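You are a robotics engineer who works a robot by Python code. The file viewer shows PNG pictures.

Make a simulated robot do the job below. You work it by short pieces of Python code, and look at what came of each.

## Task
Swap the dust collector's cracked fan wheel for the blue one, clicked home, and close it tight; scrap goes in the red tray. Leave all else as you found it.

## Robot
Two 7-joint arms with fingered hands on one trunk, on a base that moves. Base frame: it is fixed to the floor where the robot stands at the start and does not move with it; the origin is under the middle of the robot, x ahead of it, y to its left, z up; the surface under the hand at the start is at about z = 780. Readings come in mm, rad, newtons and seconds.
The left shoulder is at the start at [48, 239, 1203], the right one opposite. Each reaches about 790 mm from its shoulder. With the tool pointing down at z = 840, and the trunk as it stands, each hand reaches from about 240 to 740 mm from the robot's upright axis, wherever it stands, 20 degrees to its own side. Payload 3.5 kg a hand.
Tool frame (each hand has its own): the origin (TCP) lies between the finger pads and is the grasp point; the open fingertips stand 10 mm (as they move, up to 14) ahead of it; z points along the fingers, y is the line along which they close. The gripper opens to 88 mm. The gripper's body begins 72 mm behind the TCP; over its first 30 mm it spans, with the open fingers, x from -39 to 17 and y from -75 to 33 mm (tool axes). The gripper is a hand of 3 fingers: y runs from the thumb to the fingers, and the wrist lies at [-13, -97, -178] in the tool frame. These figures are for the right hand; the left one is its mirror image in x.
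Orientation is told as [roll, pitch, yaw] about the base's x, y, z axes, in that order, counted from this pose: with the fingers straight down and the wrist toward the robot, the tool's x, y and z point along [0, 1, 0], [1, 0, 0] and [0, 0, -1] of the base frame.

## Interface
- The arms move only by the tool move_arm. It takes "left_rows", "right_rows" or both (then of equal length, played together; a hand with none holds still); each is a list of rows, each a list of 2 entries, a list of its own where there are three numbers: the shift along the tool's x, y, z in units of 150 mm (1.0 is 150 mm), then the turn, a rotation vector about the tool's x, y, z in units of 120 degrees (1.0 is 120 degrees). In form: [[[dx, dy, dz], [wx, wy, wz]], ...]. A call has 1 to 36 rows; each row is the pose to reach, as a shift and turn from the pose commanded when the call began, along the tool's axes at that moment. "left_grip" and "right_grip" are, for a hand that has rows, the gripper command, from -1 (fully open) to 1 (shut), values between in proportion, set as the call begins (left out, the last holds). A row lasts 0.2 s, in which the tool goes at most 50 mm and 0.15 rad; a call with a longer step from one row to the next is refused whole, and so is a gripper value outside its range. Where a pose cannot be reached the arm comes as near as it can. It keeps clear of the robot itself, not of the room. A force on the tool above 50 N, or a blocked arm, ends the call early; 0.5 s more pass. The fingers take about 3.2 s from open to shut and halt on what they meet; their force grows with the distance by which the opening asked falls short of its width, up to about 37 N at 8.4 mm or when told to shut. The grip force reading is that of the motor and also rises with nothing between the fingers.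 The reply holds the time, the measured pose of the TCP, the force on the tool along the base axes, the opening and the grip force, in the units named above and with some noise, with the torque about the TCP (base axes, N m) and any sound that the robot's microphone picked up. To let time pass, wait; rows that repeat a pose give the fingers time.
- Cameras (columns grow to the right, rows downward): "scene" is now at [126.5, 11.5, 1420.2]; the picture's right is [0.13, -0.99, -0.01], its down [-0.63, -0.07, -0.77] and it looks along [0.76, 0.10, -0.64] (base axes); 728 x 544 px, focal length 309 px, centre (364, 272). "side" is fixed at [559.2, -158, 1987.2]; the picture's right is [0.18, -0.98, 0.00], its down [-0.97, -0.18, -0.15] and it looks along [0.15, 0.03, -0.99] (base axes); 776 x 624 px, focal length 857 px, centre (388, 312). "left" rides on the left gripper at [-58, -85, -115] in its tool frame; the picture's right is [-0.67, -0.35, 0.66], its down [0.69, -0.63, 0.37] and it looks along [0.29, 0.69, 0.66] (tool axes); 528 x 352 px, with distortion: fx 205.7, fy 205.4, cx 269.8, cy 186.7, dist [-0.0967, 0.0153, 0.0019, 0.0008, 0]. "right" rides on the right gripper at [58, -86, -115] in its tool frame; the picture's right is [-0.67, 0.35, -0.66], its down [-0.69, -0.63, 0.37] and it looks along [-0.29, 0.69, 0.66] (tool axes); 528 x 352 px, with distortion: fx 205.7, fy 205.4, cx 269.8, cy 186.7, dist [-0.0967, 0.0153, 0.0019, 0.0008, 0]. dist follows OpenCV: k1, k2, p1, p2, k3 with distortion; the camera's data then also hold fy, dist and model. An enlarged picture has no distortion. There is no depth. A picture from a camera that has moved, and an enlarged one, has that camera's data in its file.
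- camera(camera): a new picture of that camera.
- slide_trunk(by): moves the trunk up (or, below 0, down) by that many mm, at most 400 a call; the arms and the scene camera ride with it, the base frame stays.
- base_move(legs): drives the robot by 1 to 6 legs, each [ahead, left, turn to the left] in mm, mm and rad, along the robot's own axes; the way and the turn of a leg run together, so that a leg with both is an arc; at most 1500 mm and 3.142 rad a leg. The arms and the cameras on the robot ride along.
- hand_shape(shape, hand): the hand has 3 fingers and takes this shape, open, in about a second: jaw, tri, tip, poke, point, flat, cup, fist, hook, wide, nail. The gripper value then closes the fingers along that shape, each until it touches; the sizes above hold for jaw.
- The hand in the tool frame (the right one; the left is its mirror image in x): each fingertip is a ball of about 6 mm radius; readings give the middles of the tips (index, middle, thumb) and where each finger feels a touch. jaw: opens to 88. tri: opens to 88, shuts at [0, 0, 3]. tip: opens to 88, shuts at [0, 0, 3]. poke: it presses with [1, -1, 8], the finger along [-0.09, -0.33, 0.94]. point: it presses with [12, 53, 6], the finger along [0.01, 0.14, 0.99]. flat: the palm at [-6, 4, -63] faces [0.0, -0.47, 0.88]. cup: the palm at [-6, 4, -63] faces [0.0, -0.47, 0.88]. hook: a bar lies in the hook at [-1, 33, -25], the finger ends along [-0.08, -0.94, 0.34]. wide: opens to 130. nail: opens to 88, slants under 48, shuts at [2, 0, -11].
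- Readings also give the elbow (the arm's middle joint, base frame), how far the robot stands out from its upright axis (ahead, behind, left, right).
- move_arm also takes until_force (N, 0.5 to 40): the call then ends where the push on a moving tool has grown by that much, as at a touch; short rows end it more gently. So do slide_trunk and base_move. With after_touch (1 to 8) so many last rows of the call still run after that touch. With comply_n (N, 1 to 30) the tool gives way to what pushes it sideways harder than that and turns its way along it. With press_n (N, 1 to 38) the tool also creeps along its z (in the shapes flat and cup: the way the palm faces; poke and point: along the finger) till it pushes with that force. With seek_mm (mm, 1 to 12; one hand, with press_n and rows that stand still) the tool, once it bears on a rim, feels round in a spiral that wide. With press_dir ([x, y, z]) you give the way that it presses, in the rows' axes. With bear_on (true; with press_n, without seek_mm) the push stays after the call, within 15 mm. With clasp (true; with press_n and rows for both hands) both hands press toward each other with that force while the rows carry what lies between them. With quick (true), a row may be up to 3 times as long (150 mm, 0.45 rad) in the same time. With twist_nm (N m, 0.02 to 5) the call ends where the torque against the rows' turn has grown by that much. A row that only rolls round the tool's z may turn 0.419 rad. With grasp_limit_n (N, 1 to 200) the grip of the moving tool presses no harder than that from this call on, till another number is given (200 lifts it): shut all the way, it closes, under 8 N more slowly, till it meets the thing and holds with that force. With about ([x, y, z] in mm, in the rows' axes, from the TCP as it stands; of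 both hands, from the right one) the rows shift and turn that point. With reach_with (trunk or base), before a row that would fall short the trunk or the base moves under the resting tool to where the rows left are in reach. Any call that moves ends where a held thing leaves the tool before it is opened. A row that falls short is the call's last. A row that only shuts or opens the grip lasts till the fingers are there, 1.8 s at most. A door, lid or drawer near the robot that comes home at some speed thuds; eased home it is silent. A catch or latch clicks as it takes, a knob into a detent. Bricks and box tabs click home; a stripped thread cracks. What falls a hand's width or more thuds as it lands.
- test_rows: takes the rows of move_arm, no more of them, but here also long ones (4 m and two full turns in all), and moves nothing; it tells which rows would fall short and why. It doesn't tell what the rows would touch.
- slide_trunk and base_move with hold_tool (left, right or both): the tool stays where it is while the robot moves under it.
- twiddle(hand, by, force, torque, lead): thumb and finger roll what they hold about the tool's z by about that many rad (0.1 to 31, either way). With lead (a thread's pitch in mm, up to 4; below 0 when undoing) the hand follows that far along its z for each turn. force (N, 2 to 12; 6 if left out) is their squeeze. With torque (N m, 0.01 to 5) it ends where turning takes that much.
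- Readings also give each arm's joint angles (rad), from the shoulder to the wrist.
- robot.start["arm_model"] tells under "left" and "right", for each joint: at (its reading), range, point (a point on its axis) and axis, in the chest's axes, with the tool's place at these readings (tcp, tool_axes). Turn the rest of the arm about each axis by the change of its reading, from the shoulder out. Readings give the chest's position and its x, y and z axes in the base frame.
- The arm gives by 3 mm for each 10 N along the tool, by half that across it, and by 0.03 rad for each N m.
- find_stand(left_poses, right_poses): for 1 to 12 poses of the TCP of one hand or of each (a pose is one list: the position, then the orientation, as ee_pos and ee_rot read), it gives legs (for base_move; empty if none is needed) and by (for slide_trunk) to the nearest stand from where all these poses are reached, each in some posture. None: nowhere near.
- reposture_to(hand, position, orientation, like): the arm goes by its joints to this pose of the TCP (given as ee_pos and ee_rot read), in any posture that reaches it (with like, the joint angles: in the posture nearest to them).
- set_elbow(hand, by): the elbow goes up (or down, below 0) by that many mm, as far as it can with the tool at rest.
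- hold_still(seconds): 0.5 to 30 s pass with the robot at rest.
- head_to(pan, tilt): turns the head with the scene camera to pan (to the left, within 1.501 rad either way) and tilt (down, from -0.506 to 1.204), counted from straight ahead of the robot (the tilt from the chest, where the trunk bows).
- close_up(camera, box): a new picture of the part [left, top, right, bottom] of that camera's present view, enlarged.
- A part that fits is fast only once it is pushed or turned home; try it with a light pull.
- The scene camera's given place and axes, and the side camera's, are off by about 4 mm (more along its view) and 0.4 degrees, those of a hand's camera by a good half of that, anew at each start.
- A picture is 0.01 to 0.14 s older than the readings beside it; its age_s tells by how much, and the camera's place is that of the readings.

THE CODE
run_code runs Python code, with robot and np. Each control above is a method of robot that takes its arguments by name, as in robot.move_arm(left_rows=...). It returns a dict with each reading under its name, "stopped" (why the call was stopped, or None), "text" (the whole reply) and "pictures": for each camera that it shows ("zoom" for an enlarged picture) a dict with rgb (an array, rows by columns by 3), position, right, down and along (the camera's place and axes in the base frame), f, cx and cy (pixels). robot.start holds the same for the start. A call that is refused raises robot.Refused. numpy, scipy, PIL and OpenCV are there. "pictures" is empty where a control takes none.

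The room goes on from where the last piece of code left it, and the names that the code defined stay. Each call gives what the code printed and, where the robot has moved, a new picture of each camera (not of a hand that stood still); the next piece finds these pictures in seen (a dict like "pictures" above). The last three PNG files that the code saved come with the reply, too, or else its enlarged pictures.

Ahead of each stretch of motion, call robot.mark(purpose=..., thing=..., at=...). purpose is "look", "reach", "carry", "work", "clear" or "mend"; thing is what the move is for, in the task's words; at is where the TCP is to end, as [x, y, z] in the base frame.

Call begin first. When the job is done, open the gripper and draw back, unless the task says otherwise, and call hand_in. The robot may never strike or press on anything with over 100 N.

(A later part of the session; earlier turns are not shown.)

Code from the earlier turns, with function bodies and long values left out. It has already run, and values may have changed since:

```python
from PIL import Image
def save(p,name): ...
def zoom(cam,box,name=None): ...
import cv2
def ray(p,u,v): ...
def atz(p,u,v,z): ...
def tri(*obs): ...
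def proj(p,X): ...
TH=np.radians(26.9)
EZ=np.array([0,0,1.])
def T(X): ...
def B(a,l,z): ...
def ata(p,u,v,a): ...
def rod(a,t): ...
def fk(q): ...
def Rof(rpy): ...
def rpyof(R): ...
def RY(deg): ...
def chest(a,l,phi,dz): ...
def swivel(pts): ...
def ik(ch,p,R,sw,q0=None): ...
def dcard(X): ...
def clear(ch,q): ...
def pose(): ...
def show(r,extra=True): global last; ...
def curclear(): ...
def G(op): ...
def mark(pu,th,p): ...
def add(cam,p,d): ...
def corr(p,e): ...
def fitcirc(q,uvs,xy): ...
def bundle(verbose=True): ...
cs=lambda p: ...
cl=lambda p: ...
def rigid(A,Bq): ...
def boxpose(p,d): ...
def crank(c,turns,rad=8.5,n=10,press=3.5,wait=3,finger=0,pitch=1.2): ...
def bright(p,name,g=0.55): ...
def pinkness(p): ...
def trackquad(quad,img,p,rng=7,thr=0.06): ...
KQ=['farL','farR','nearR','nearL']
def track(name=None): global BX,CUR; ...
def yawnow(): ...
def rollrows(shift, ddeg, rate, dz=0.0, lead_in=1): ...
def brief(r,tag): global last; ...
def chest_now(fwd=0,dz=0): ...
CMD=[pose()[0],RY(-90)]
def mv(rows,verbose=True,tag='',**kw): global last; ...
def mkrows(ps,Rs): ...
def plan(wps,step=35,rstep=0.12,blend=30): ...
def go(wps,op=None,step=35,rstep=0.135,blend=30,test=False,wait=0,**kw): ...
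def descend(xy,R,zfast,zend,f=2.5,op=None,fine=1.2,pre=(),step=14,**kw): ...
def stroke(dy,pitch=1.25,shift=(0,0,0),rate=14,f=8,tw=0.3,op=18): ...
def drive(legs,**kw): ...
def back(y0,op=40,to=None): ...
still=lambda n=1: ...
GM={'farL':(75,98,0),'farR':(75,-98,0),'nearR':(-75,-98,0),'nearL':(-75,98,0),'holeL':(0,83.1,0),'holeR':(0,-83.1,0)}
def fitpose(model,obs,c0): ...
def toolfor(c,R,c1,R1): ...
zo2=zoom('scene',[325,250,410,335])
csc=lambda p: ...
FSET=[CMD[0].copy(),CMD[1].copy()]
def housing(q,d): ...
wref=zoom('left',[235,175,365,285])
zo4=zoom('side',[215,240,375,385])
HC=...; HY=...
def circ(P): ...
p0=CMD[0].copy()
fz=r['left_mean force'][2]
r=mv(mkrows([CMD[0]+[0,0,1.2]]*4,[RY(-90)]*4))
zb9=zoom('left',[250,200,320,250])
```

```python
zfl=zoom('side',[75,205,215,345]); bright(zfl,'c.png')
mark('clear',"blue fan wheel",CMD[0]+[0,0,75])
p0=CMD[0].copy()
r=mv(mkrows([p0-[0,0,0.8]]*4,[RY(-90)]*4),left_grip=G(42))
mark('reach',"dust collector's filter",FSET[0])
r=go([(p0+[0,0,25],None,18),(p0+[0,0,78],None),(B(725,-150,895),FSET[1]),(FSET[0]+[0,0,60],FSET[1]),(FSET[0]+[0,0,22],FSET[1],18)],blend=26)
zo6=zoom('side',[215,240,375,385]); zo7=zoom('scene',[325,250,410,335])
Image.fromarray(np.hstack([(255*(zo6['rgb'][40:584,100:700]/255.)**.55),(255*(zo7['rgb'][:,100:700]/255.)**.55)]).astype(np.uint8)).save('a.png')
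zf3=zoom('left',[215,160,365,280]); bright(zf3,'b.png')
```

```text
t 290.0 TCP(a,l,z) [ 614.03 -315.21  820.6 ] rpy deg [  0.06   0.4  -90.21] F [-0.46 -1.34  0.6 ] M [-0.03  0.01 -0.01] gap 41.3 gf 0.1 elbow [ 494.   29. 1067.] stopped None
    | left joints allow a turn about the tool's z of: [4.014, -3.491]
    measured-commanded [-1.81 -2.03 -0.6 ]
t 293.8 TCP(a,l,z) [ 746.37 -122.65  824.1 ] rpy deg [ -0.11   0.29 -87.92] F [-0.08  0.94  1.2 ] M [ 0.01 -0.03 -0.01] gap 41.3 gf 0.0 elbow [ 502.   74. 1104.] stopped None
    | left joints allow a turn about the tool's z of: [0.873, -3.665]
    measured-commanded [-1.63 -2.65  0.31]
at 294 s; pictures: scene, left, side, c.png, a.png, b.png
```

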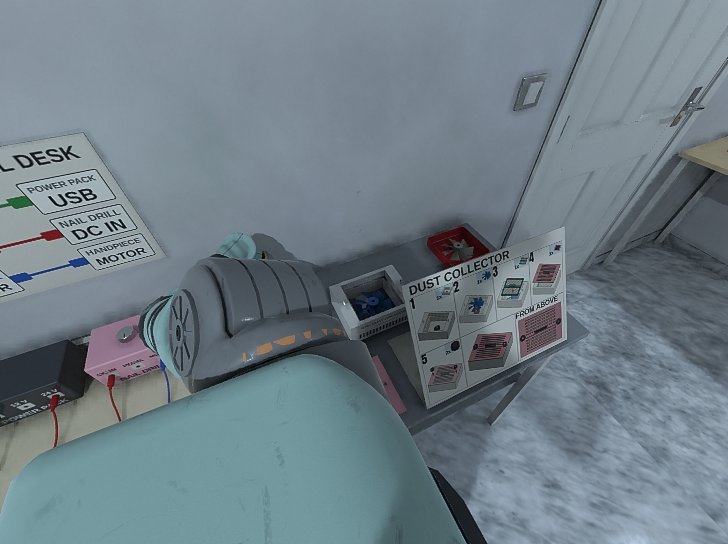

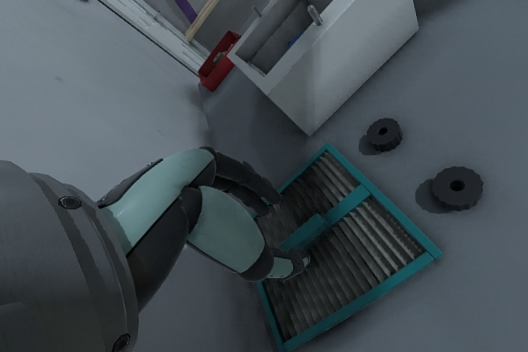

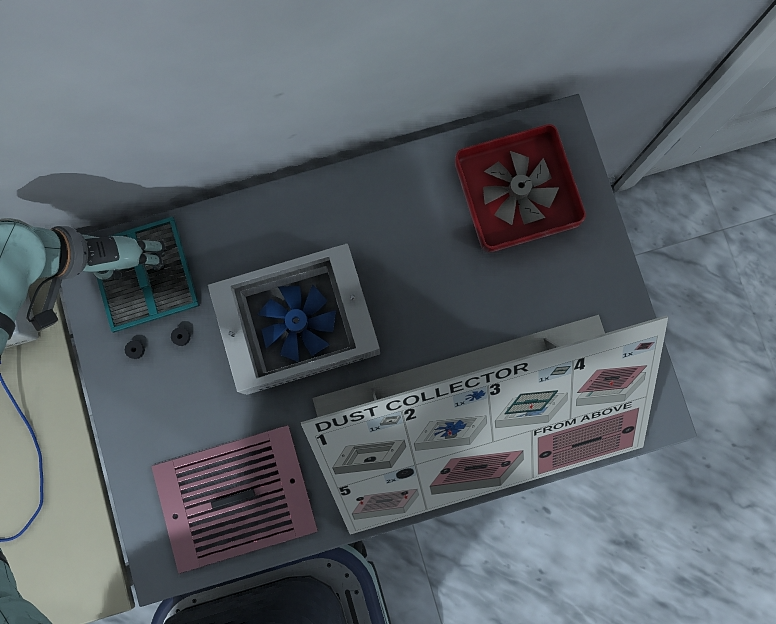

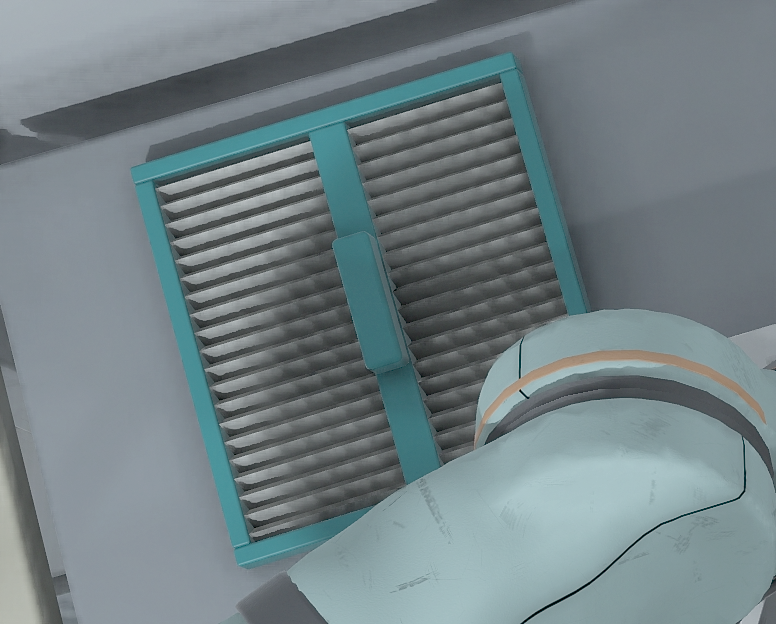

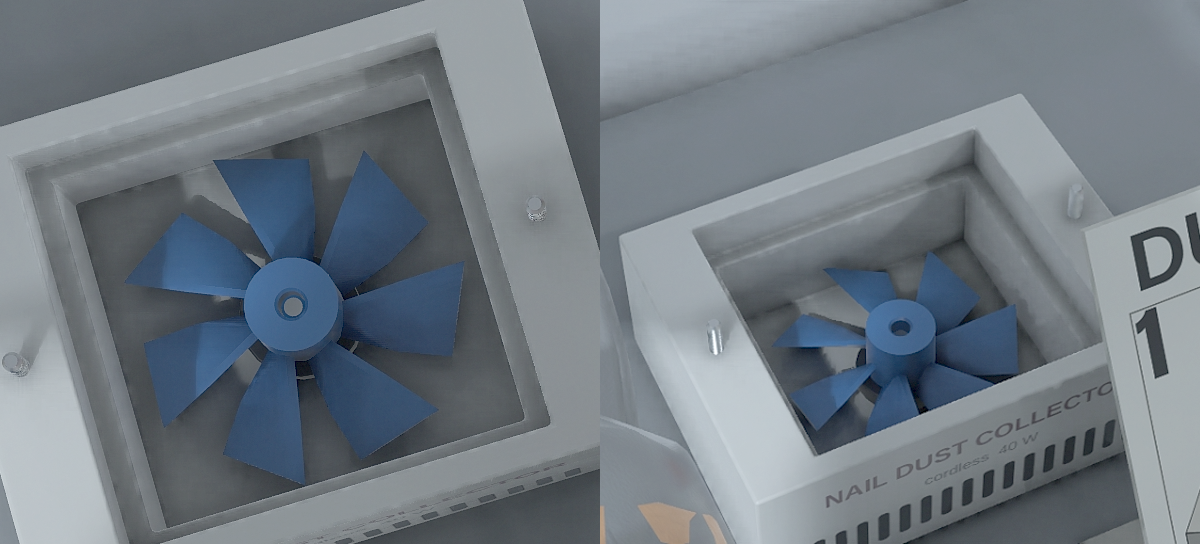

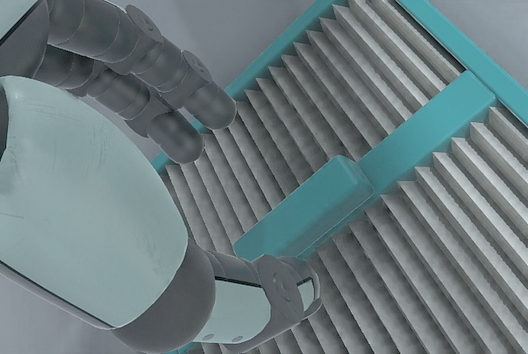

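```python
h1=tri((cs(zo6),391,344.5),(csc(zo7),400.5,326.5))[0]; s1=tri((cs(zo6),113.5,400.5),(csc(zo7),212,323))[0]; print('hub below stud',s1[2]-h1[2],'old',871.66-822.45)
FH2=(atz(cs(zfl),350,236,800)+atz(cs(zfl),385,368,800))/2; d=T(atz(cs(zfl),131,168,790)-atz(cs(zfl),238,564,790)); fy=np.degrees(np.arctan2(d[1],d[0])); print('handle',T(FH2),'yaw',fy,'size',np.linalg.norm(d),np.linalg.norm(atz(cs(zfl),131,168,790)-atz(cs(zfl),511,53,790)))
CMD[0]=CMD[0]+B(-1.2,-1.8,0)
YF=-90+fy
FP2=np.r_[FH2[:2],802.0]-RY(YF)@np.array([0.5,-1.2,0])
r=descend(FP2,RY(YF),805,802,f=3,op=26,step=10)
r=mv(mkrows([CMD[0]+[0,0,1 if r['stopped'] else 0]]*(7 if r['stopped'] else 2),[CMD[1]]*7),left_grip=1.0,grasp_limit_n=10); print(r['left_fingertips'])
YG=-180+HY
FT=np.r_[HC[:2],853]-RY(YG)@np.array([0.5,-1.2,0])
mark('carry',"dust collector's filter",FT)
if r.get('left_touch') and all(t is not None for t in r['left_touch']):
    r=go([(FP2+[0,0,22],None,14),(B(742,-122,885),RY(-95)),(B(665,-190,912),RY(-132)),(B(628,-285,912),RY(-168)),(np.r_[FT[:2],908],RY(YG)),(np.r_[FT[:2],896],RY(YG),12)],step=28,blend=25); print(r['left_fingertips'])
    zs9=zoom('side',[185,220,405,400],'c.png'); zf4=zoom('left',[285,95,475,285]); bright(zf4,'b.png')
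```

```text
hub below stud 47.92317681164832 old 49.20999999999992
handle [ 747.16 -119.58  800.  ] yaw 1.3572618387515976 size 134.09365811317255 126.22131906722345
t 295.7 TCP(a,l,z) [ 747.5  -120.42  802.5 ] rpy deg [  0.     0.29 -88.78] F [-0.18 -0.36  0.3 ] M [-0.01  0.03 -0.04] gap 24.1 gf 0.0 elbow [ 509.   57. 1096.] stopped None
    | left joints allow a turn about the tool's z of: [0.524, -3.665]
    measured-commanded [0.81 0.37 0.5 ]
t 297.2 TCP(a,l,z) [ 747.5  -120.42  802.4 ] rpy deg [  0.     0.29 -88.78] F [ 0.45 -0.   -0.3 ] M [-0.02  0.01 -0.04] gap 5.8 gf 9.7 elbow [ 509.   57. 1096.] stopped None
    | left_touch: [[-6.9, 5.0, 3.2], [10.1, 4.6, 4.4], [0.2, -6.8, 2.5]]
    | left joints allow a turn about the tool's z of: [0.524, -3.665]
    measured-commanded [0.81 0.37 0.4 ]
[[-4.9, 8.7, 2.6], [10.3, 9.3, 4.3], [-0.3, -11.1, 3.1]]
t 301.3 TCP(a,l,z) [ 618.11 -312.02  895.7 ] rpy deg [  -0.34    0.   -179.08] F [ 0.63  0.8  -0.4 ] M [0.01 0.   0.02] gap 5.6 gf 9.7 elbow [ 570.  -82. 1136.] stopped None
    | left_touch: [[-4.8, 6.3, 2.8], [10.0, 5.1, 4.0], [0.1, -7.1, 3.7]]
    | left joints allow a turn about the tool's z of: [2.443, -5.236]
    measured-commanded [ 1.93  1.46 -0.3 ]
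[[-4.9, 8.7, 2.6], [10.3, 9.3, 4.3], [-0.3, -11.1, 3.1]]
at 301 s; pictures: scene, left, side, c.png, b.png
```

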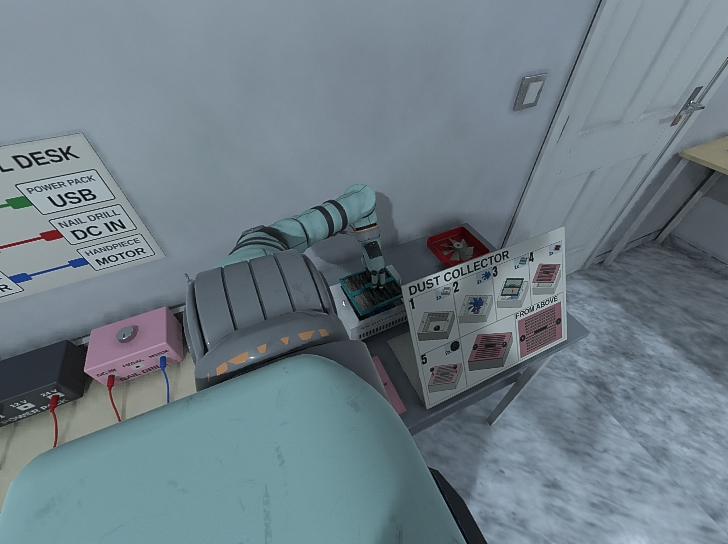

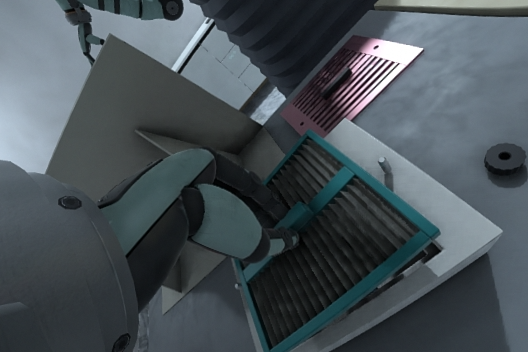

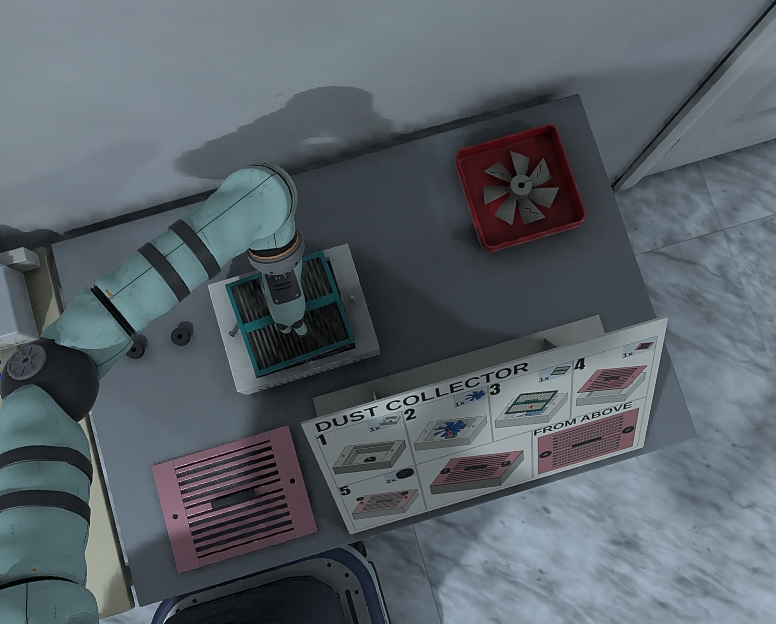

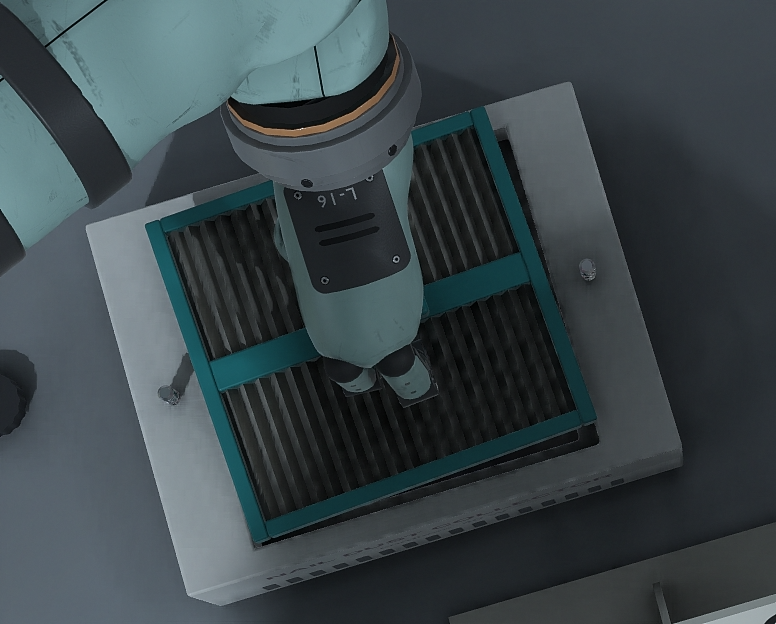

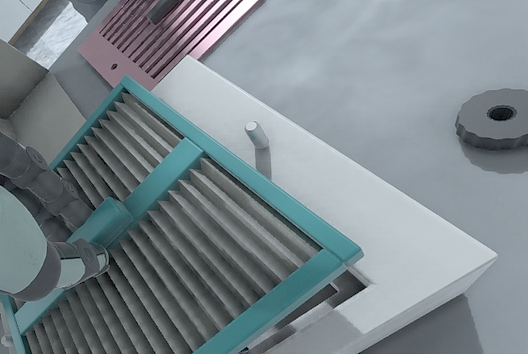

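```python
def crop(p,u,v,half_mm,dist=150,g=.4):
    h=half_mm*p['f']/dist; M=np.array([[250/h,0,250-u*250/h],[0,250/h,250-v*250/h]]); a=cv2.warpAffine(p['rgb'],M,(500,500),flags=cv2.INTER_CUBIC).astype(float)
    a=(a-a.min())/(a.max()-a.min()); return (255*a**.7).astype(np.uint8)
Image.fromarray(np.vstack([np.hstack([crop(wref,193,174,9),crop(zb9,208,208,9)]),np.hstack([crop(zo2,383,326,14,800),crop(zo7,400.5,326.5,14,800)])])).save('a.png')
FM={'farL':(63,67,0),'farR':(63,-67,0),'nearR':(-63,-67,0),'nearL':(-63,67,0)}
o1=(cs(zs9),{'farL':(146,224),'farR':(484,106),'nearR':(597,420),'nearL':(255,543)}); o2=(cl(zf4),{'nearL':(125,74),'farL':(360,247)})
fitpose(FM,[o1],FT); fc,fR=fitpose(FM,[o1,o2],FT)
print(T(atz(cl(zf4),251,126,870.7)),T(atz(cs(zs9),166,392,870.7)))
housing(cs(zs9),{'farL':(86,227),'farR':(570,81),'studR':(587.5,265),'studL':(166,392),'oFR':(507,127),'oNR':(598,443),'nearR':(680,446),'nearL':(188,597)})
```

```text
pose [ 617.34 -313.46  889.8 ] rpy [ 0.55 -2.35  3.69] rms mm 0.13
pose [ 618.13 -313.31  886.27] rpy [ 1.06 -1.74  3.79] rms mm 0.31
[ 615.72 -231.08  870.7 ] [ 616.58 -230.72  870.7 ]
housing centre [ 617.48 -313.68] yaw 0.78 err 0.89
at 301 s; pictures: a.png
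```

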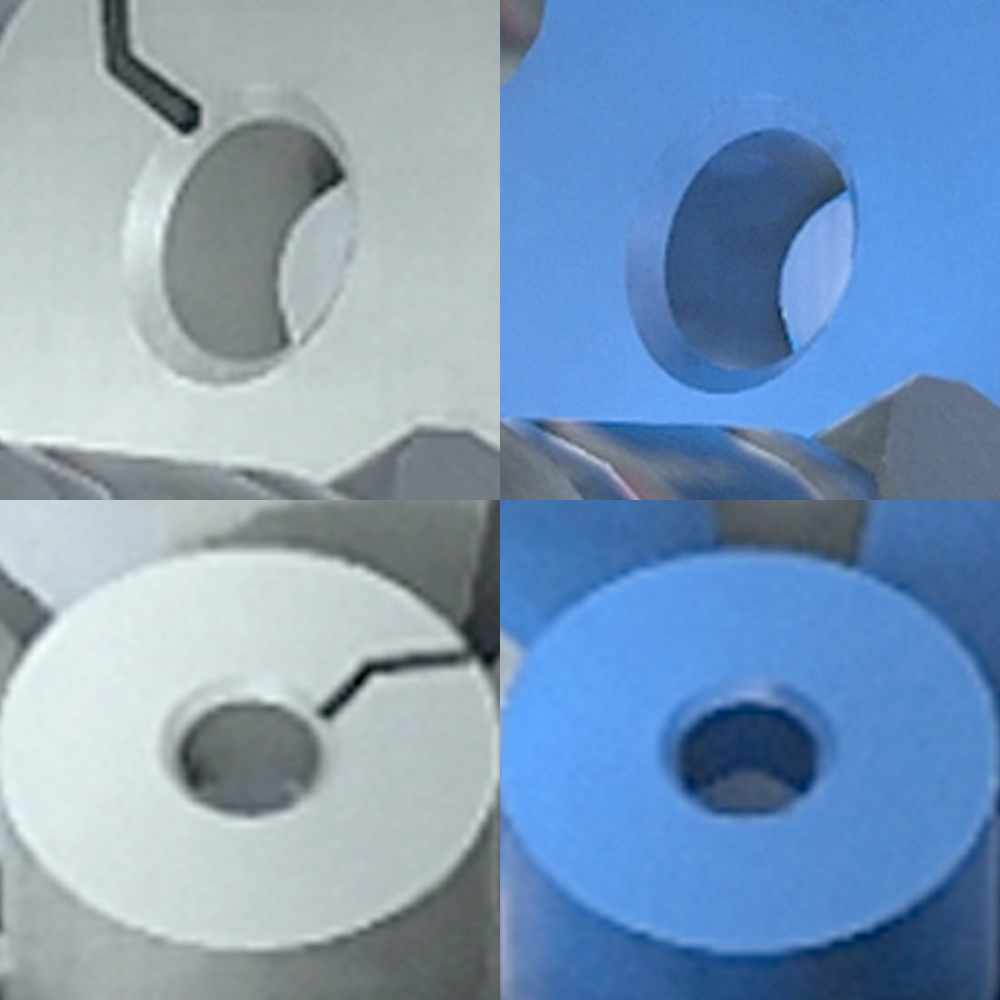

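```python
HC=B(617.45,-313.8,0); HY=0.83; RH=rod(EZ,TH+np.radians(HY))
pT,RT=toolfor(fc,fR,np.r_[HC[:2],869],RH)
r=go([(pT+[0,0,6],RT),(pT,RT)],step=6,rstep=0.03,blend=4)
zs9=zoom('side',[215,240,375,385],'c.png'); zf4=zoom('left',[285,95,475,285]); bright(zf4,'b.png')
```

```text
t 302.7 TCP(a,l,z) [ 617.12 -313.98  877.7 ] rpy deg [  1.03  -1.55 178.17] F [ 0.4  -0.32  0.  ] M [-0.    0.04 -0.01] gap 5.2 gf 10.4 elbow [ 563.  -94. 1125.] stopped None
    | left_touch: [[-4.7, 4.6, 3.2], [9.9, 4.7, 4.2], [1.8, -7.5, 3.0]]
    | left joints allow a turn about the tool's z of: [2.269, -5.236]
    measured-commanded [ 1.33 -0.3  -1.08]
at 303 s; pictures: scene, left, side, c.png, b.png
```

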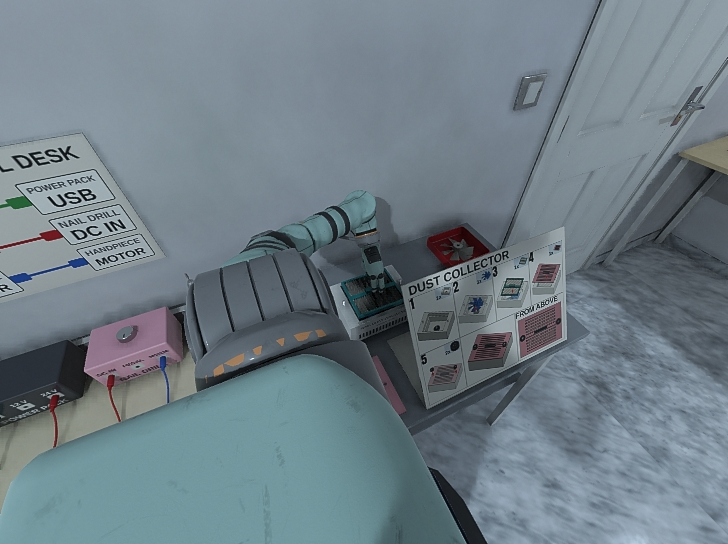

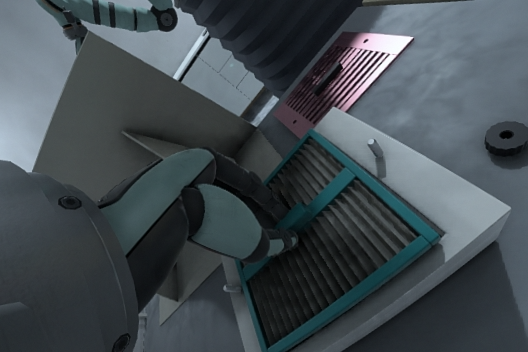

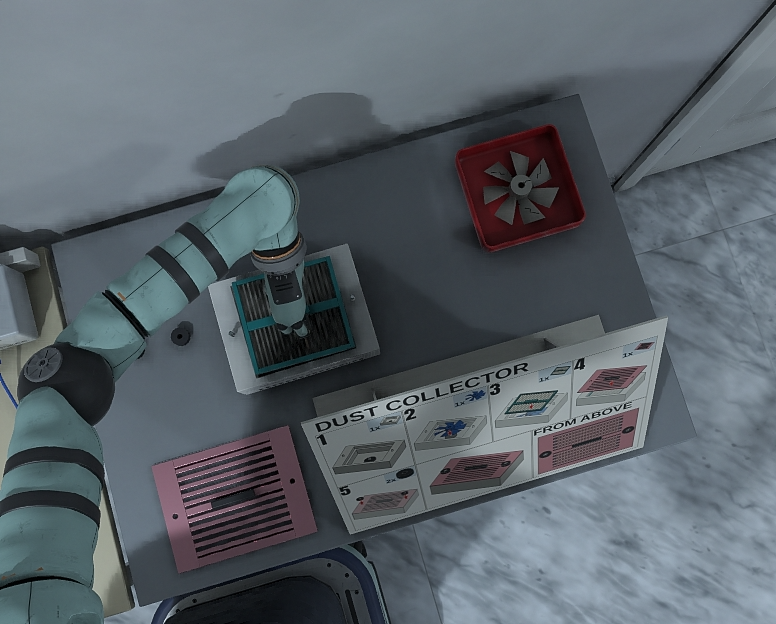

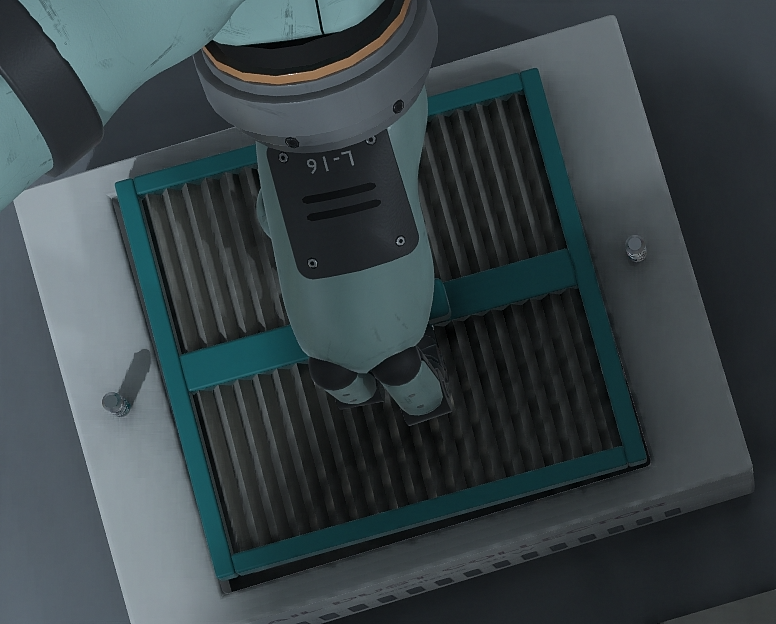

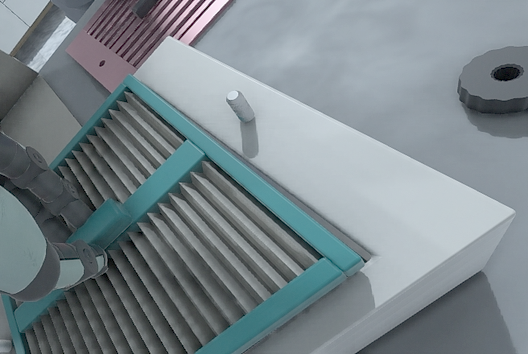

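```python
o1=(cs(zs9),{'farL':(115,183),'farR':(537,67),'nearR':(647,458),'nearL':(222,578)}); o2=(cl(zf4),{'nearL':(128,73),'farL':(361,257)})
fc,fR=fitpose(FM,[o1,o2],FT)
oc,oy=housing(cs(zo4),{'oFR':(535,71),'oFL':(112,197),'oNR':(651,464),'oNL':(227,594)})
pT,RT=toolfor(fc,fR,np.r_[oc[:2],fc[2]],rod(EZ,TH+np.radians(oy))); print('shift',T(pT-CMD[0]))
r=descend(pT,RT,pT[2]-1,pT[2]-31,f=2.5,fine=1.4,pre=[(pT,RT)],step=3); print(r['left_fingertips'])
zs9=zoom('side',[215,240,375,385],'c.png'); zf4=zoom('left',[285,95,475,285]); bright(zf4,'b.png')
```

```text
pose [ 618.74 -314.81  866.32] rpy [ 1.93  0.33 -0.02] rms mm 0.68
housing centre [ 617.46 -314.03] yaw 0.85 err 0.55
shift [-1.37  1.16 -0.06]
t 307.2 TCP(a,l,z) [ 616.54 -312.9   852.1 ] rpy deg [  2.69  -1.38 178.57] F [-0.58  0.18 -0.1 ] M [-0.   -0.03 -0.01] gap 5.2 gf 10.2 elbow [ 554.  -95. 1109.] stopped stopped in row 20 (left hand): the force on the tool changed by as much as was asked; the commanded pose now lies on the row's line, as far along as the tool got
    | left_touch: [[-5.0, 4.9, 3.4], [9.0, 5.4, 4.4], [1.0, -6.8, 3.2]]
    | left joints allow a turn about the tool's z of: [2.269, -5.236]
    | stopped in row 20 (left hand): the force on the tool changed by as much as was asked; the commanded pose now lies on the row's line, as far along as the tool got
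    measured-commanded [ 2.12 -0.38  0.02]
[[-4.9, 8.7, 2.6], [10.3, 9.3, 4.3], [0.6, -11.7, 3.5]]
at 307 s; pictures: scene, left, side, c.png, b.png
```

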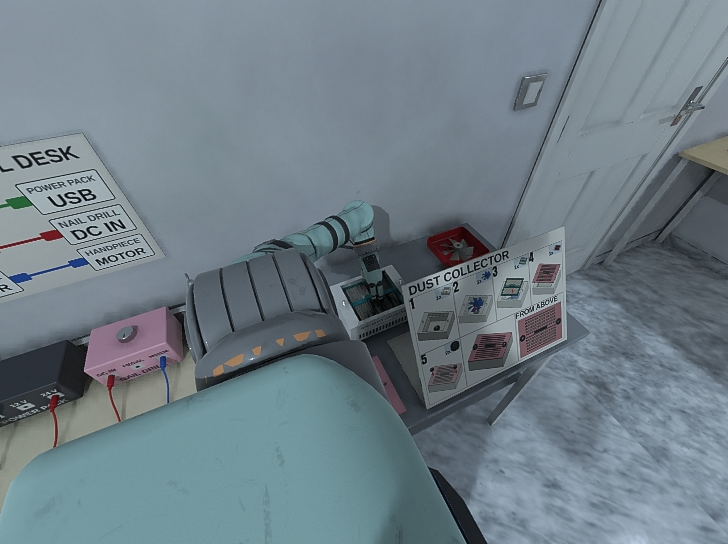

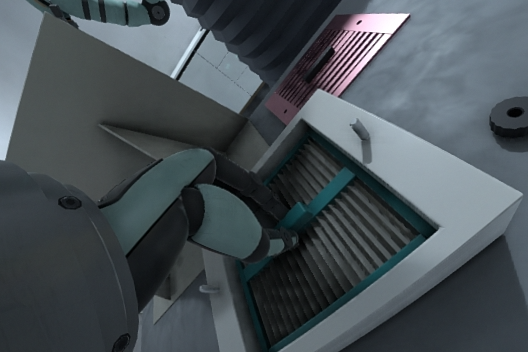

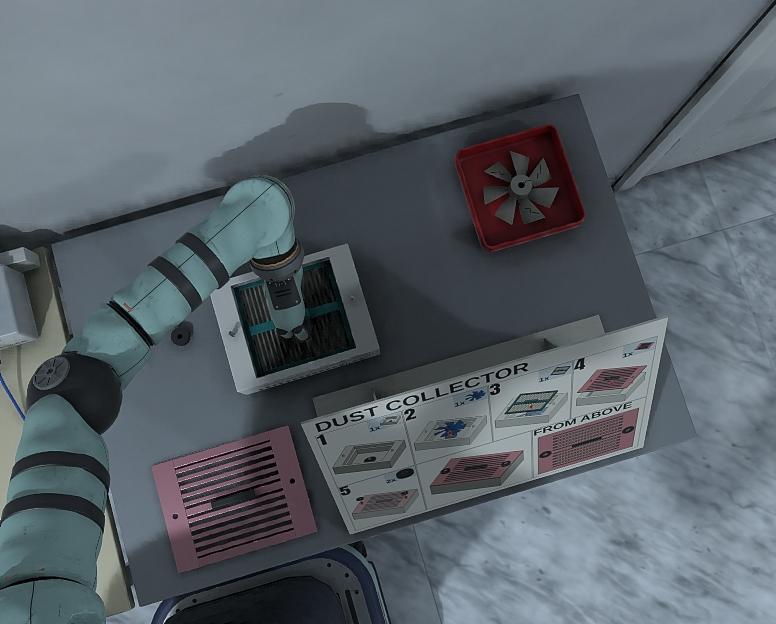

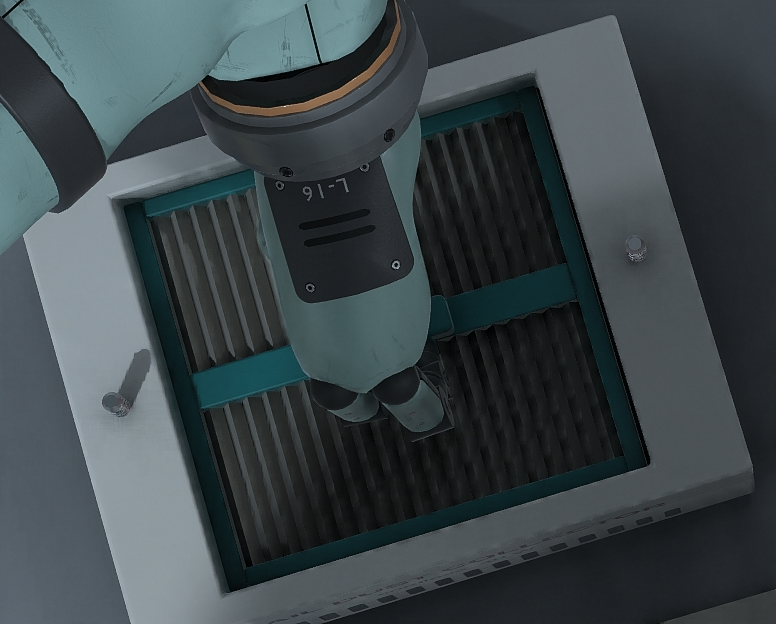

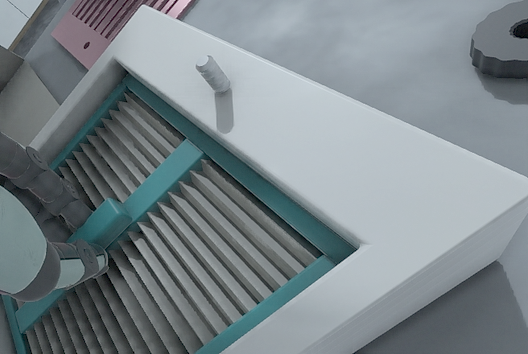

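```python
zg5=zoom('side',[135,415,335,580]); quad=[atz(cs(seen['side']),u,v,783.3) for u,v in [(152,465),(288,426),(317,531),(179,572)]]
th,R_,t_,e=rigid([rod(EZ,TH)@np.array(GM[k],float) for k in KQ],quad); quad=[t_+R_@rod(EZ,TH)@np.array(GM[k],float)+[0,0,783.3] for k in KQ]
for i in range(2):
    f,n=trackquad(quad,pinkness(zg5),zg5); quad=[f(x) for x in quad]
th,R_,t_,e=rigid([rod(EZ,TH)@np.array(GM[k],float) for k in KQ],quad); gy=np.degrees(th); print('grille',T(t_),gy,n)
CMD[0]=CMD[0]+B(1.2,0,0)
RG=RY(-180+gy); G2=np.r_[t_[:2],795.3]-RG@np.array([0.5,-1.0,0])
mark('clear',"dust collector's filter",CMD[0]+[0,0,50])
p0=CMD[0].copy()
r=mv(mkrows([p0+[0,0,0.5]]*3,[CMD[1]]*3),left_grip=G(26))
mark('reach',"dust collector's grille",G2)
r=go([(p0+[0,0,25],None,16),(p0+[0,0,50],RY(-180)),(B(590,-240,905),RG),(B(440,-165,880),RG),(G2+[0,0,50],RG),(G2+[0,0,20],RG,16)],blend=28); print(curclear())
zf6=zoom('side',[185,220,405,400],'a.png'); zg6=zoom('left',[215,90,455,290]); bright(zg6,'b.png'); zf7=zoom('scene',[325,250,410,335]); bright(zf7,'c.png')
```

```text
grille [ 408.68 -163.98    0.  ] 0.3014767612775625 92
t 309.0 TCP(a,l,z) [ 616.6 -311.7  853.7] rpy deg [  2.69  -1.38 178.57] F [ 0.45 -0.    0.  ] M [-0.03 -0.04  0.  ] gap 25.7 gf 0.1 elbow [ 555.  -95. 1115.] stopped None
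    | left joints allow a turn about the tool's z of: [2.269, -5.236]
    measured-commanded [0.97 0.82 1.12]
t 312.4 TCP(a,l,z) [ 407.19 -161.28  815.6 ] rpy deg [  -0.17    0.   -179.65] F [ 0.41  1.47 -0.1 ] M [-0.02  0.01  0.  ] gap 25.7 gf 0.0 elbow [ 461.   94. 1086.] stopped None
    | left joints allow a turn about the tool's z of: [4.363, -1.396]
    measured-commanded [-0.49  2.21  0.3 ]
[308.  95.  88. 186.]
at 312 s; pictures: scene, left, side, a.png, b.png, c.png
```

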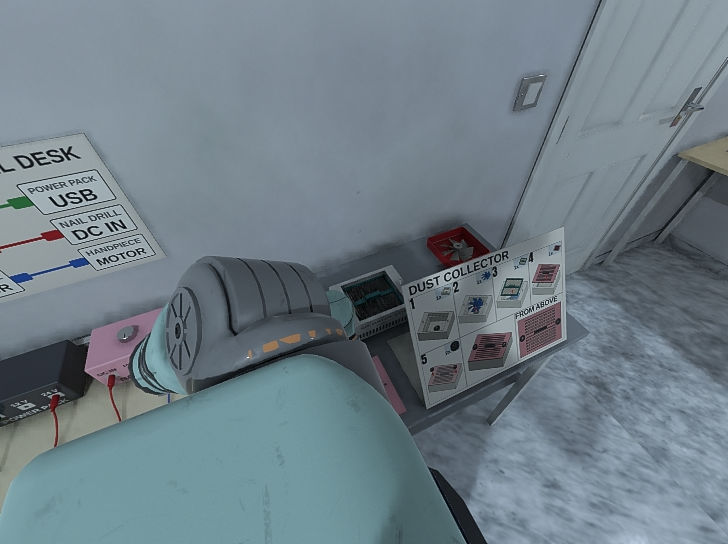

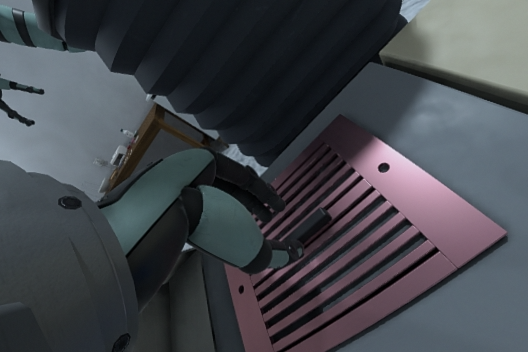

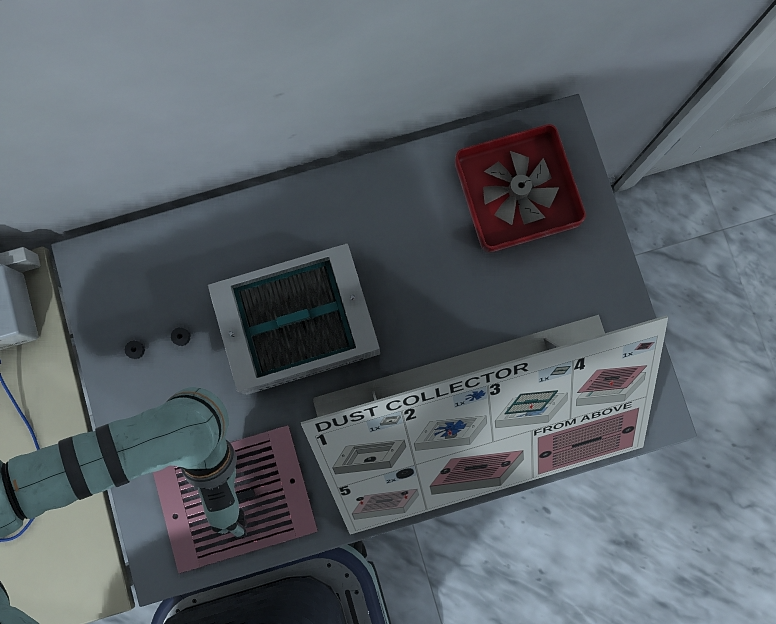

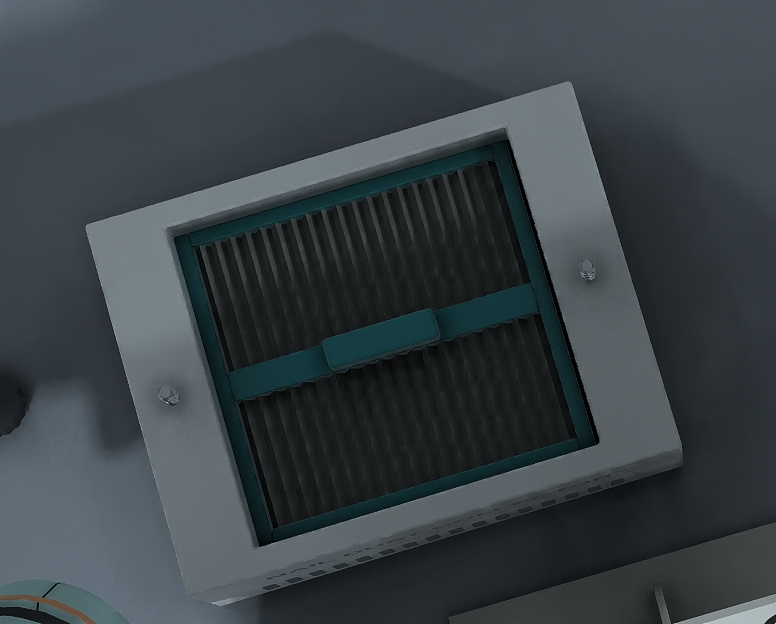

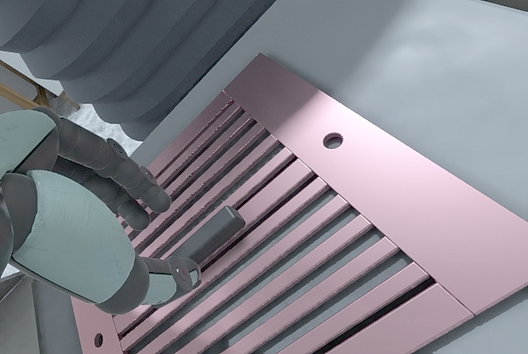

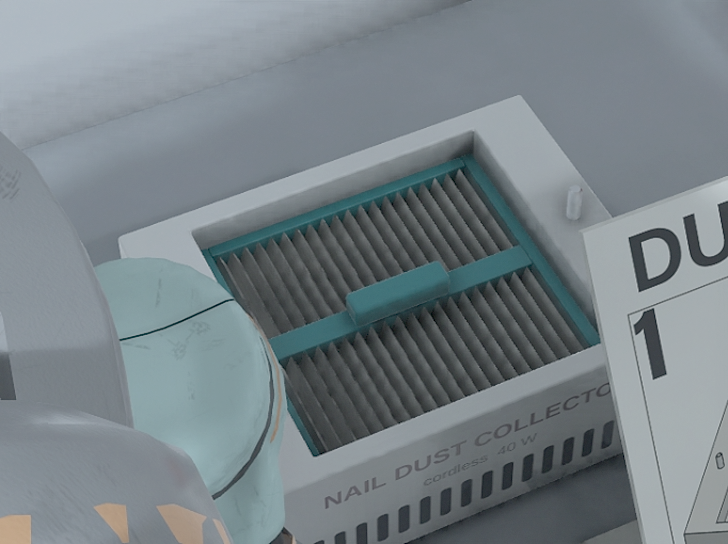

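```python
print('holes by hand cam',T(atz(cl(zg6),333,140,783.3)),T(atz(cl(zg6),98.5,340.5,783.3)))
zn=zoom('side',[110,310,210,375])
CMD[0]=CMD[0]+B(0,1.5,0)
r=descend(G2,RG,798,795.2,f=3,step=10)
r=mv(mkrows([CMD[0]+[0,0,1 if r['stopped'] else 0]]*(7 if r['stopped'] else 2),[CMD[1]]*7),left_grip=1.0,grasp_limit_n=11); print(r['left_fingertips'])
SLs=atz(cs(zf6),166,392,870.7); SRs=atz(cs(zf6),587.5,265,870.7); SC=(SLs+SRs)/2; d=T(SLs-SRs); SY=np.degrees(np.arctan2(-d[0],d[1])); print(T(SLs),T(SRs),SY)
RG2=RY(-180+SY); GT=np.r_[SC[:2],869.5]-RG2@np.array([0.5,-1.0,0])
mark('carry',"dust collector's grille",GT)
if r.get('left_touch') and all(t is not None for t in r['left_touch']):
    r=go([(G2+[0,0,22],None,12),(B(430,-160,880),RG),(B(480,-160,908),RG),(B(598,-180,910),RG2),(np.r_[GT[:2],908],RG2),(np.r_[GT[:2],900],RG2,10)],step=28,blend=25); print(r['left_fingertips'])
    zs9=zoom('side',[185,220,405,400],'c.png'); zg7=zoom('left',[300,70,528,260]); bright(zg7,'a.png'); zg8=zoom('left',[200,260,270,315]); bright(zg8,'b.png')
```

```text
holes by hand cam [408.06 -81.74 783.3 ] [ 409.57 -247.7   783.3 ]
t 314.0 TCP(a,l,z) [ 405.79 -164.27  797.9 ] rpy deg [  -0.23    0.   -179.65] F [-0.62  0.76 -1.1 ] M [-0.01 -0.    0.02] gap 25.7 gf 0.2 elbow [ 454.   90. 1074.] stopped None
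    | left joints allow a turn about the tool's z of: [4.363, -1.396]
    measured-commanded [-1.89 -0.78  2.7 ]
t 315.7 TCP(a,l,z) [ 405.7  -164.22  797.9 ] rpy deg [  -0.23    0.   -179.65] F [ 0.98 -0.05  1.2 ] M [0.02 0.04 0.03] gap 3.3 gf 10.8 elbow [ 454.   90. 1074.] stopped None
    | left_touch: [[-4.6, 3.1, 3.8], [9.9, 3.1, 2.9], [0.2, -7.2, 2.7]]
    | left joints allow a turn about the tool's z of: [4.363, -1.396]
    measured-commanded [-1.98 -0.73  2.7 ]
[[-4.9, 6.7, 4.1], [10.1, 7.8, 3.7], [0.1, -11.6, 3.6]]
[ 616.58 -230.72  870.7 ] [ 618.98 -397.05  870.7 ] 0.8250512386534851
t 320.4 TCP(a,l,z) [ 616.44 -314.65  902.7 ] rpy deg [  -0.11   -0.06 -179.19] F [-0.13  0.4  -2.1 ] M [ 0.04 -0.01  0.  ] gap 3.2 gf 10.8 elbow [ 573.  -78. 1144.] stopped None
    | left_touch: [[-4.5, 2.7, 4.7], [9.8, 2.8, 3.0], [0.1, -7.2, 2.8]]
    | left joints allow a turn about the tool's z of: [2.443, -5.236]
    measured-commanded [-0.33 -1.24  2.7 ]
[[-5.0, 6.0, 3.3], [9.9, 7.5, 3.5], [0.1, -11.6, 3.6]]
at 320 s; pictures: scene, left, side, c.png, a.png, b.png
```

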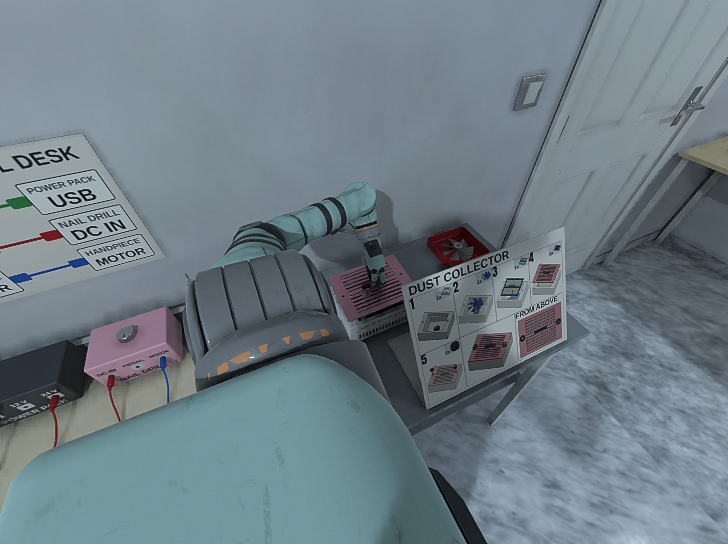

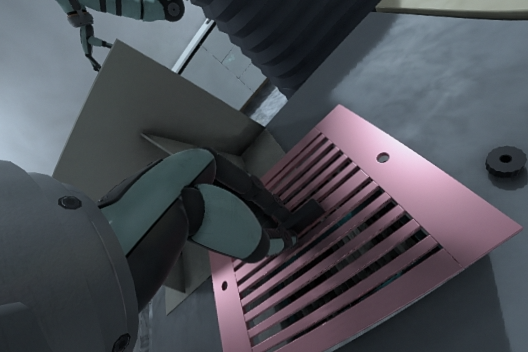

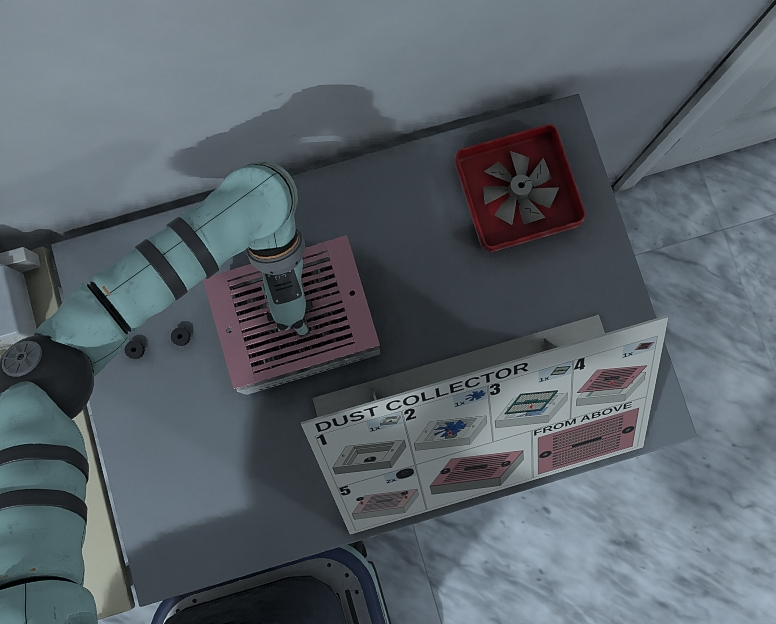

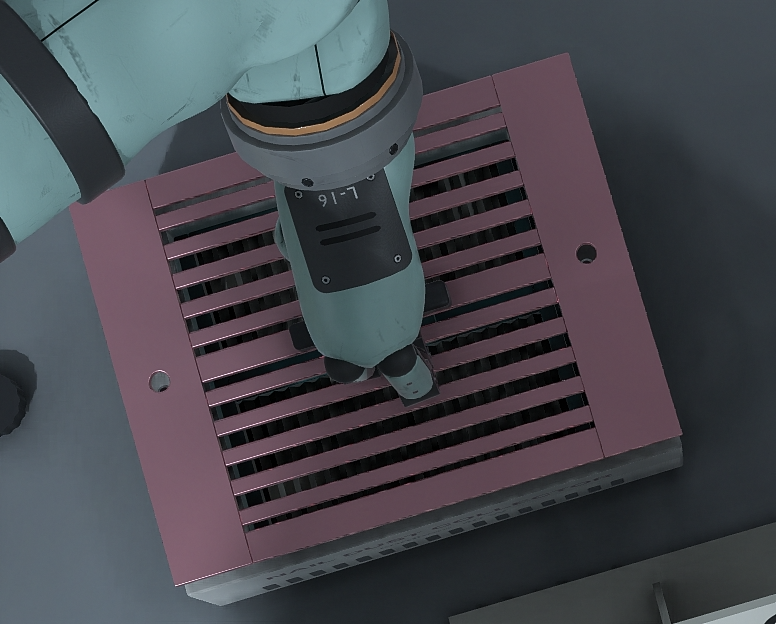

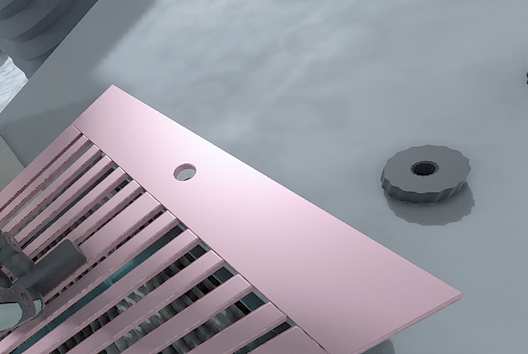

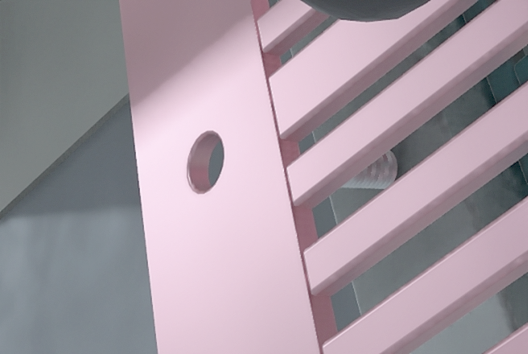

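```python
o1=(cs(zs9),{'farR':(568,53),'nearR':(682,433),'nearL':(175,586),'holeR':(586.5,253),'holeL':(159.5,381.5)})
o2=[(cl(zg7),{'nearL':(113,84),'farL':(461,292),'holeL':(184.5,172)}),(cl(zg8),{'holeR':(205.5,162)})]
fitpose(GM,o2,GT); gc,gR=fitpose(GM,[o1]+o2,GT)
pT,RT=toolfor(gc,gR,np.r_[SC[:2],877],rod(EZ,TH+np.radians(SY))); print(T(pT-CMD[0]))
r=go([(pT,RT)],step=5,rstep=0.03)
zL=zoom('side',[208,314,258,354]); zR=zoom('side',[327,278,377,318])
Image.fromarray(np.hstack([zL['rgb'][112:512,188:588],zR['rgb'][112:512,188:588]])).save('c.png')
zg7=zoom('left',[300,70,528,260]); bright(zg7,'a.png'); zg8=zoom('left',[200,260,270,315]); bright(zg8,'b.png')
```

```text
pose [ 619.31 -313.89  887.15] rpy [-3.2  -1.57 -0.01] rms mm 0.3
pose [ 619.49 -314.19  887.16] rpy [-3.14 -1.7   0.18] rms mm 0.5
[ -1.33  -0.43 -10.06]
t 321.5 TCP(a,l,z) [ 616.04 -315.23  892.  ] rpy deg [  -3.38   -1.66 -178.5 ] F [ 0.05  0.31 -1.9 ] M [ 0.03 -0.    0.04] gap 3.2 gf 11.2 elbow [ 571.  -99. 1138.] stopped None
    | left_touch: [[-5.5, 2.5, 3.5], [10.3, 3.3, 3.2], [-0.2, -7.0, 3.1]]
    | left joints allow a turn about the tool's z of: [2.443, -5.061]
    measured-commanded [ 0.6  -1.39  2.06]
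at 322 s; pictures: scene, left, side, c.png, a.png, b.png
```

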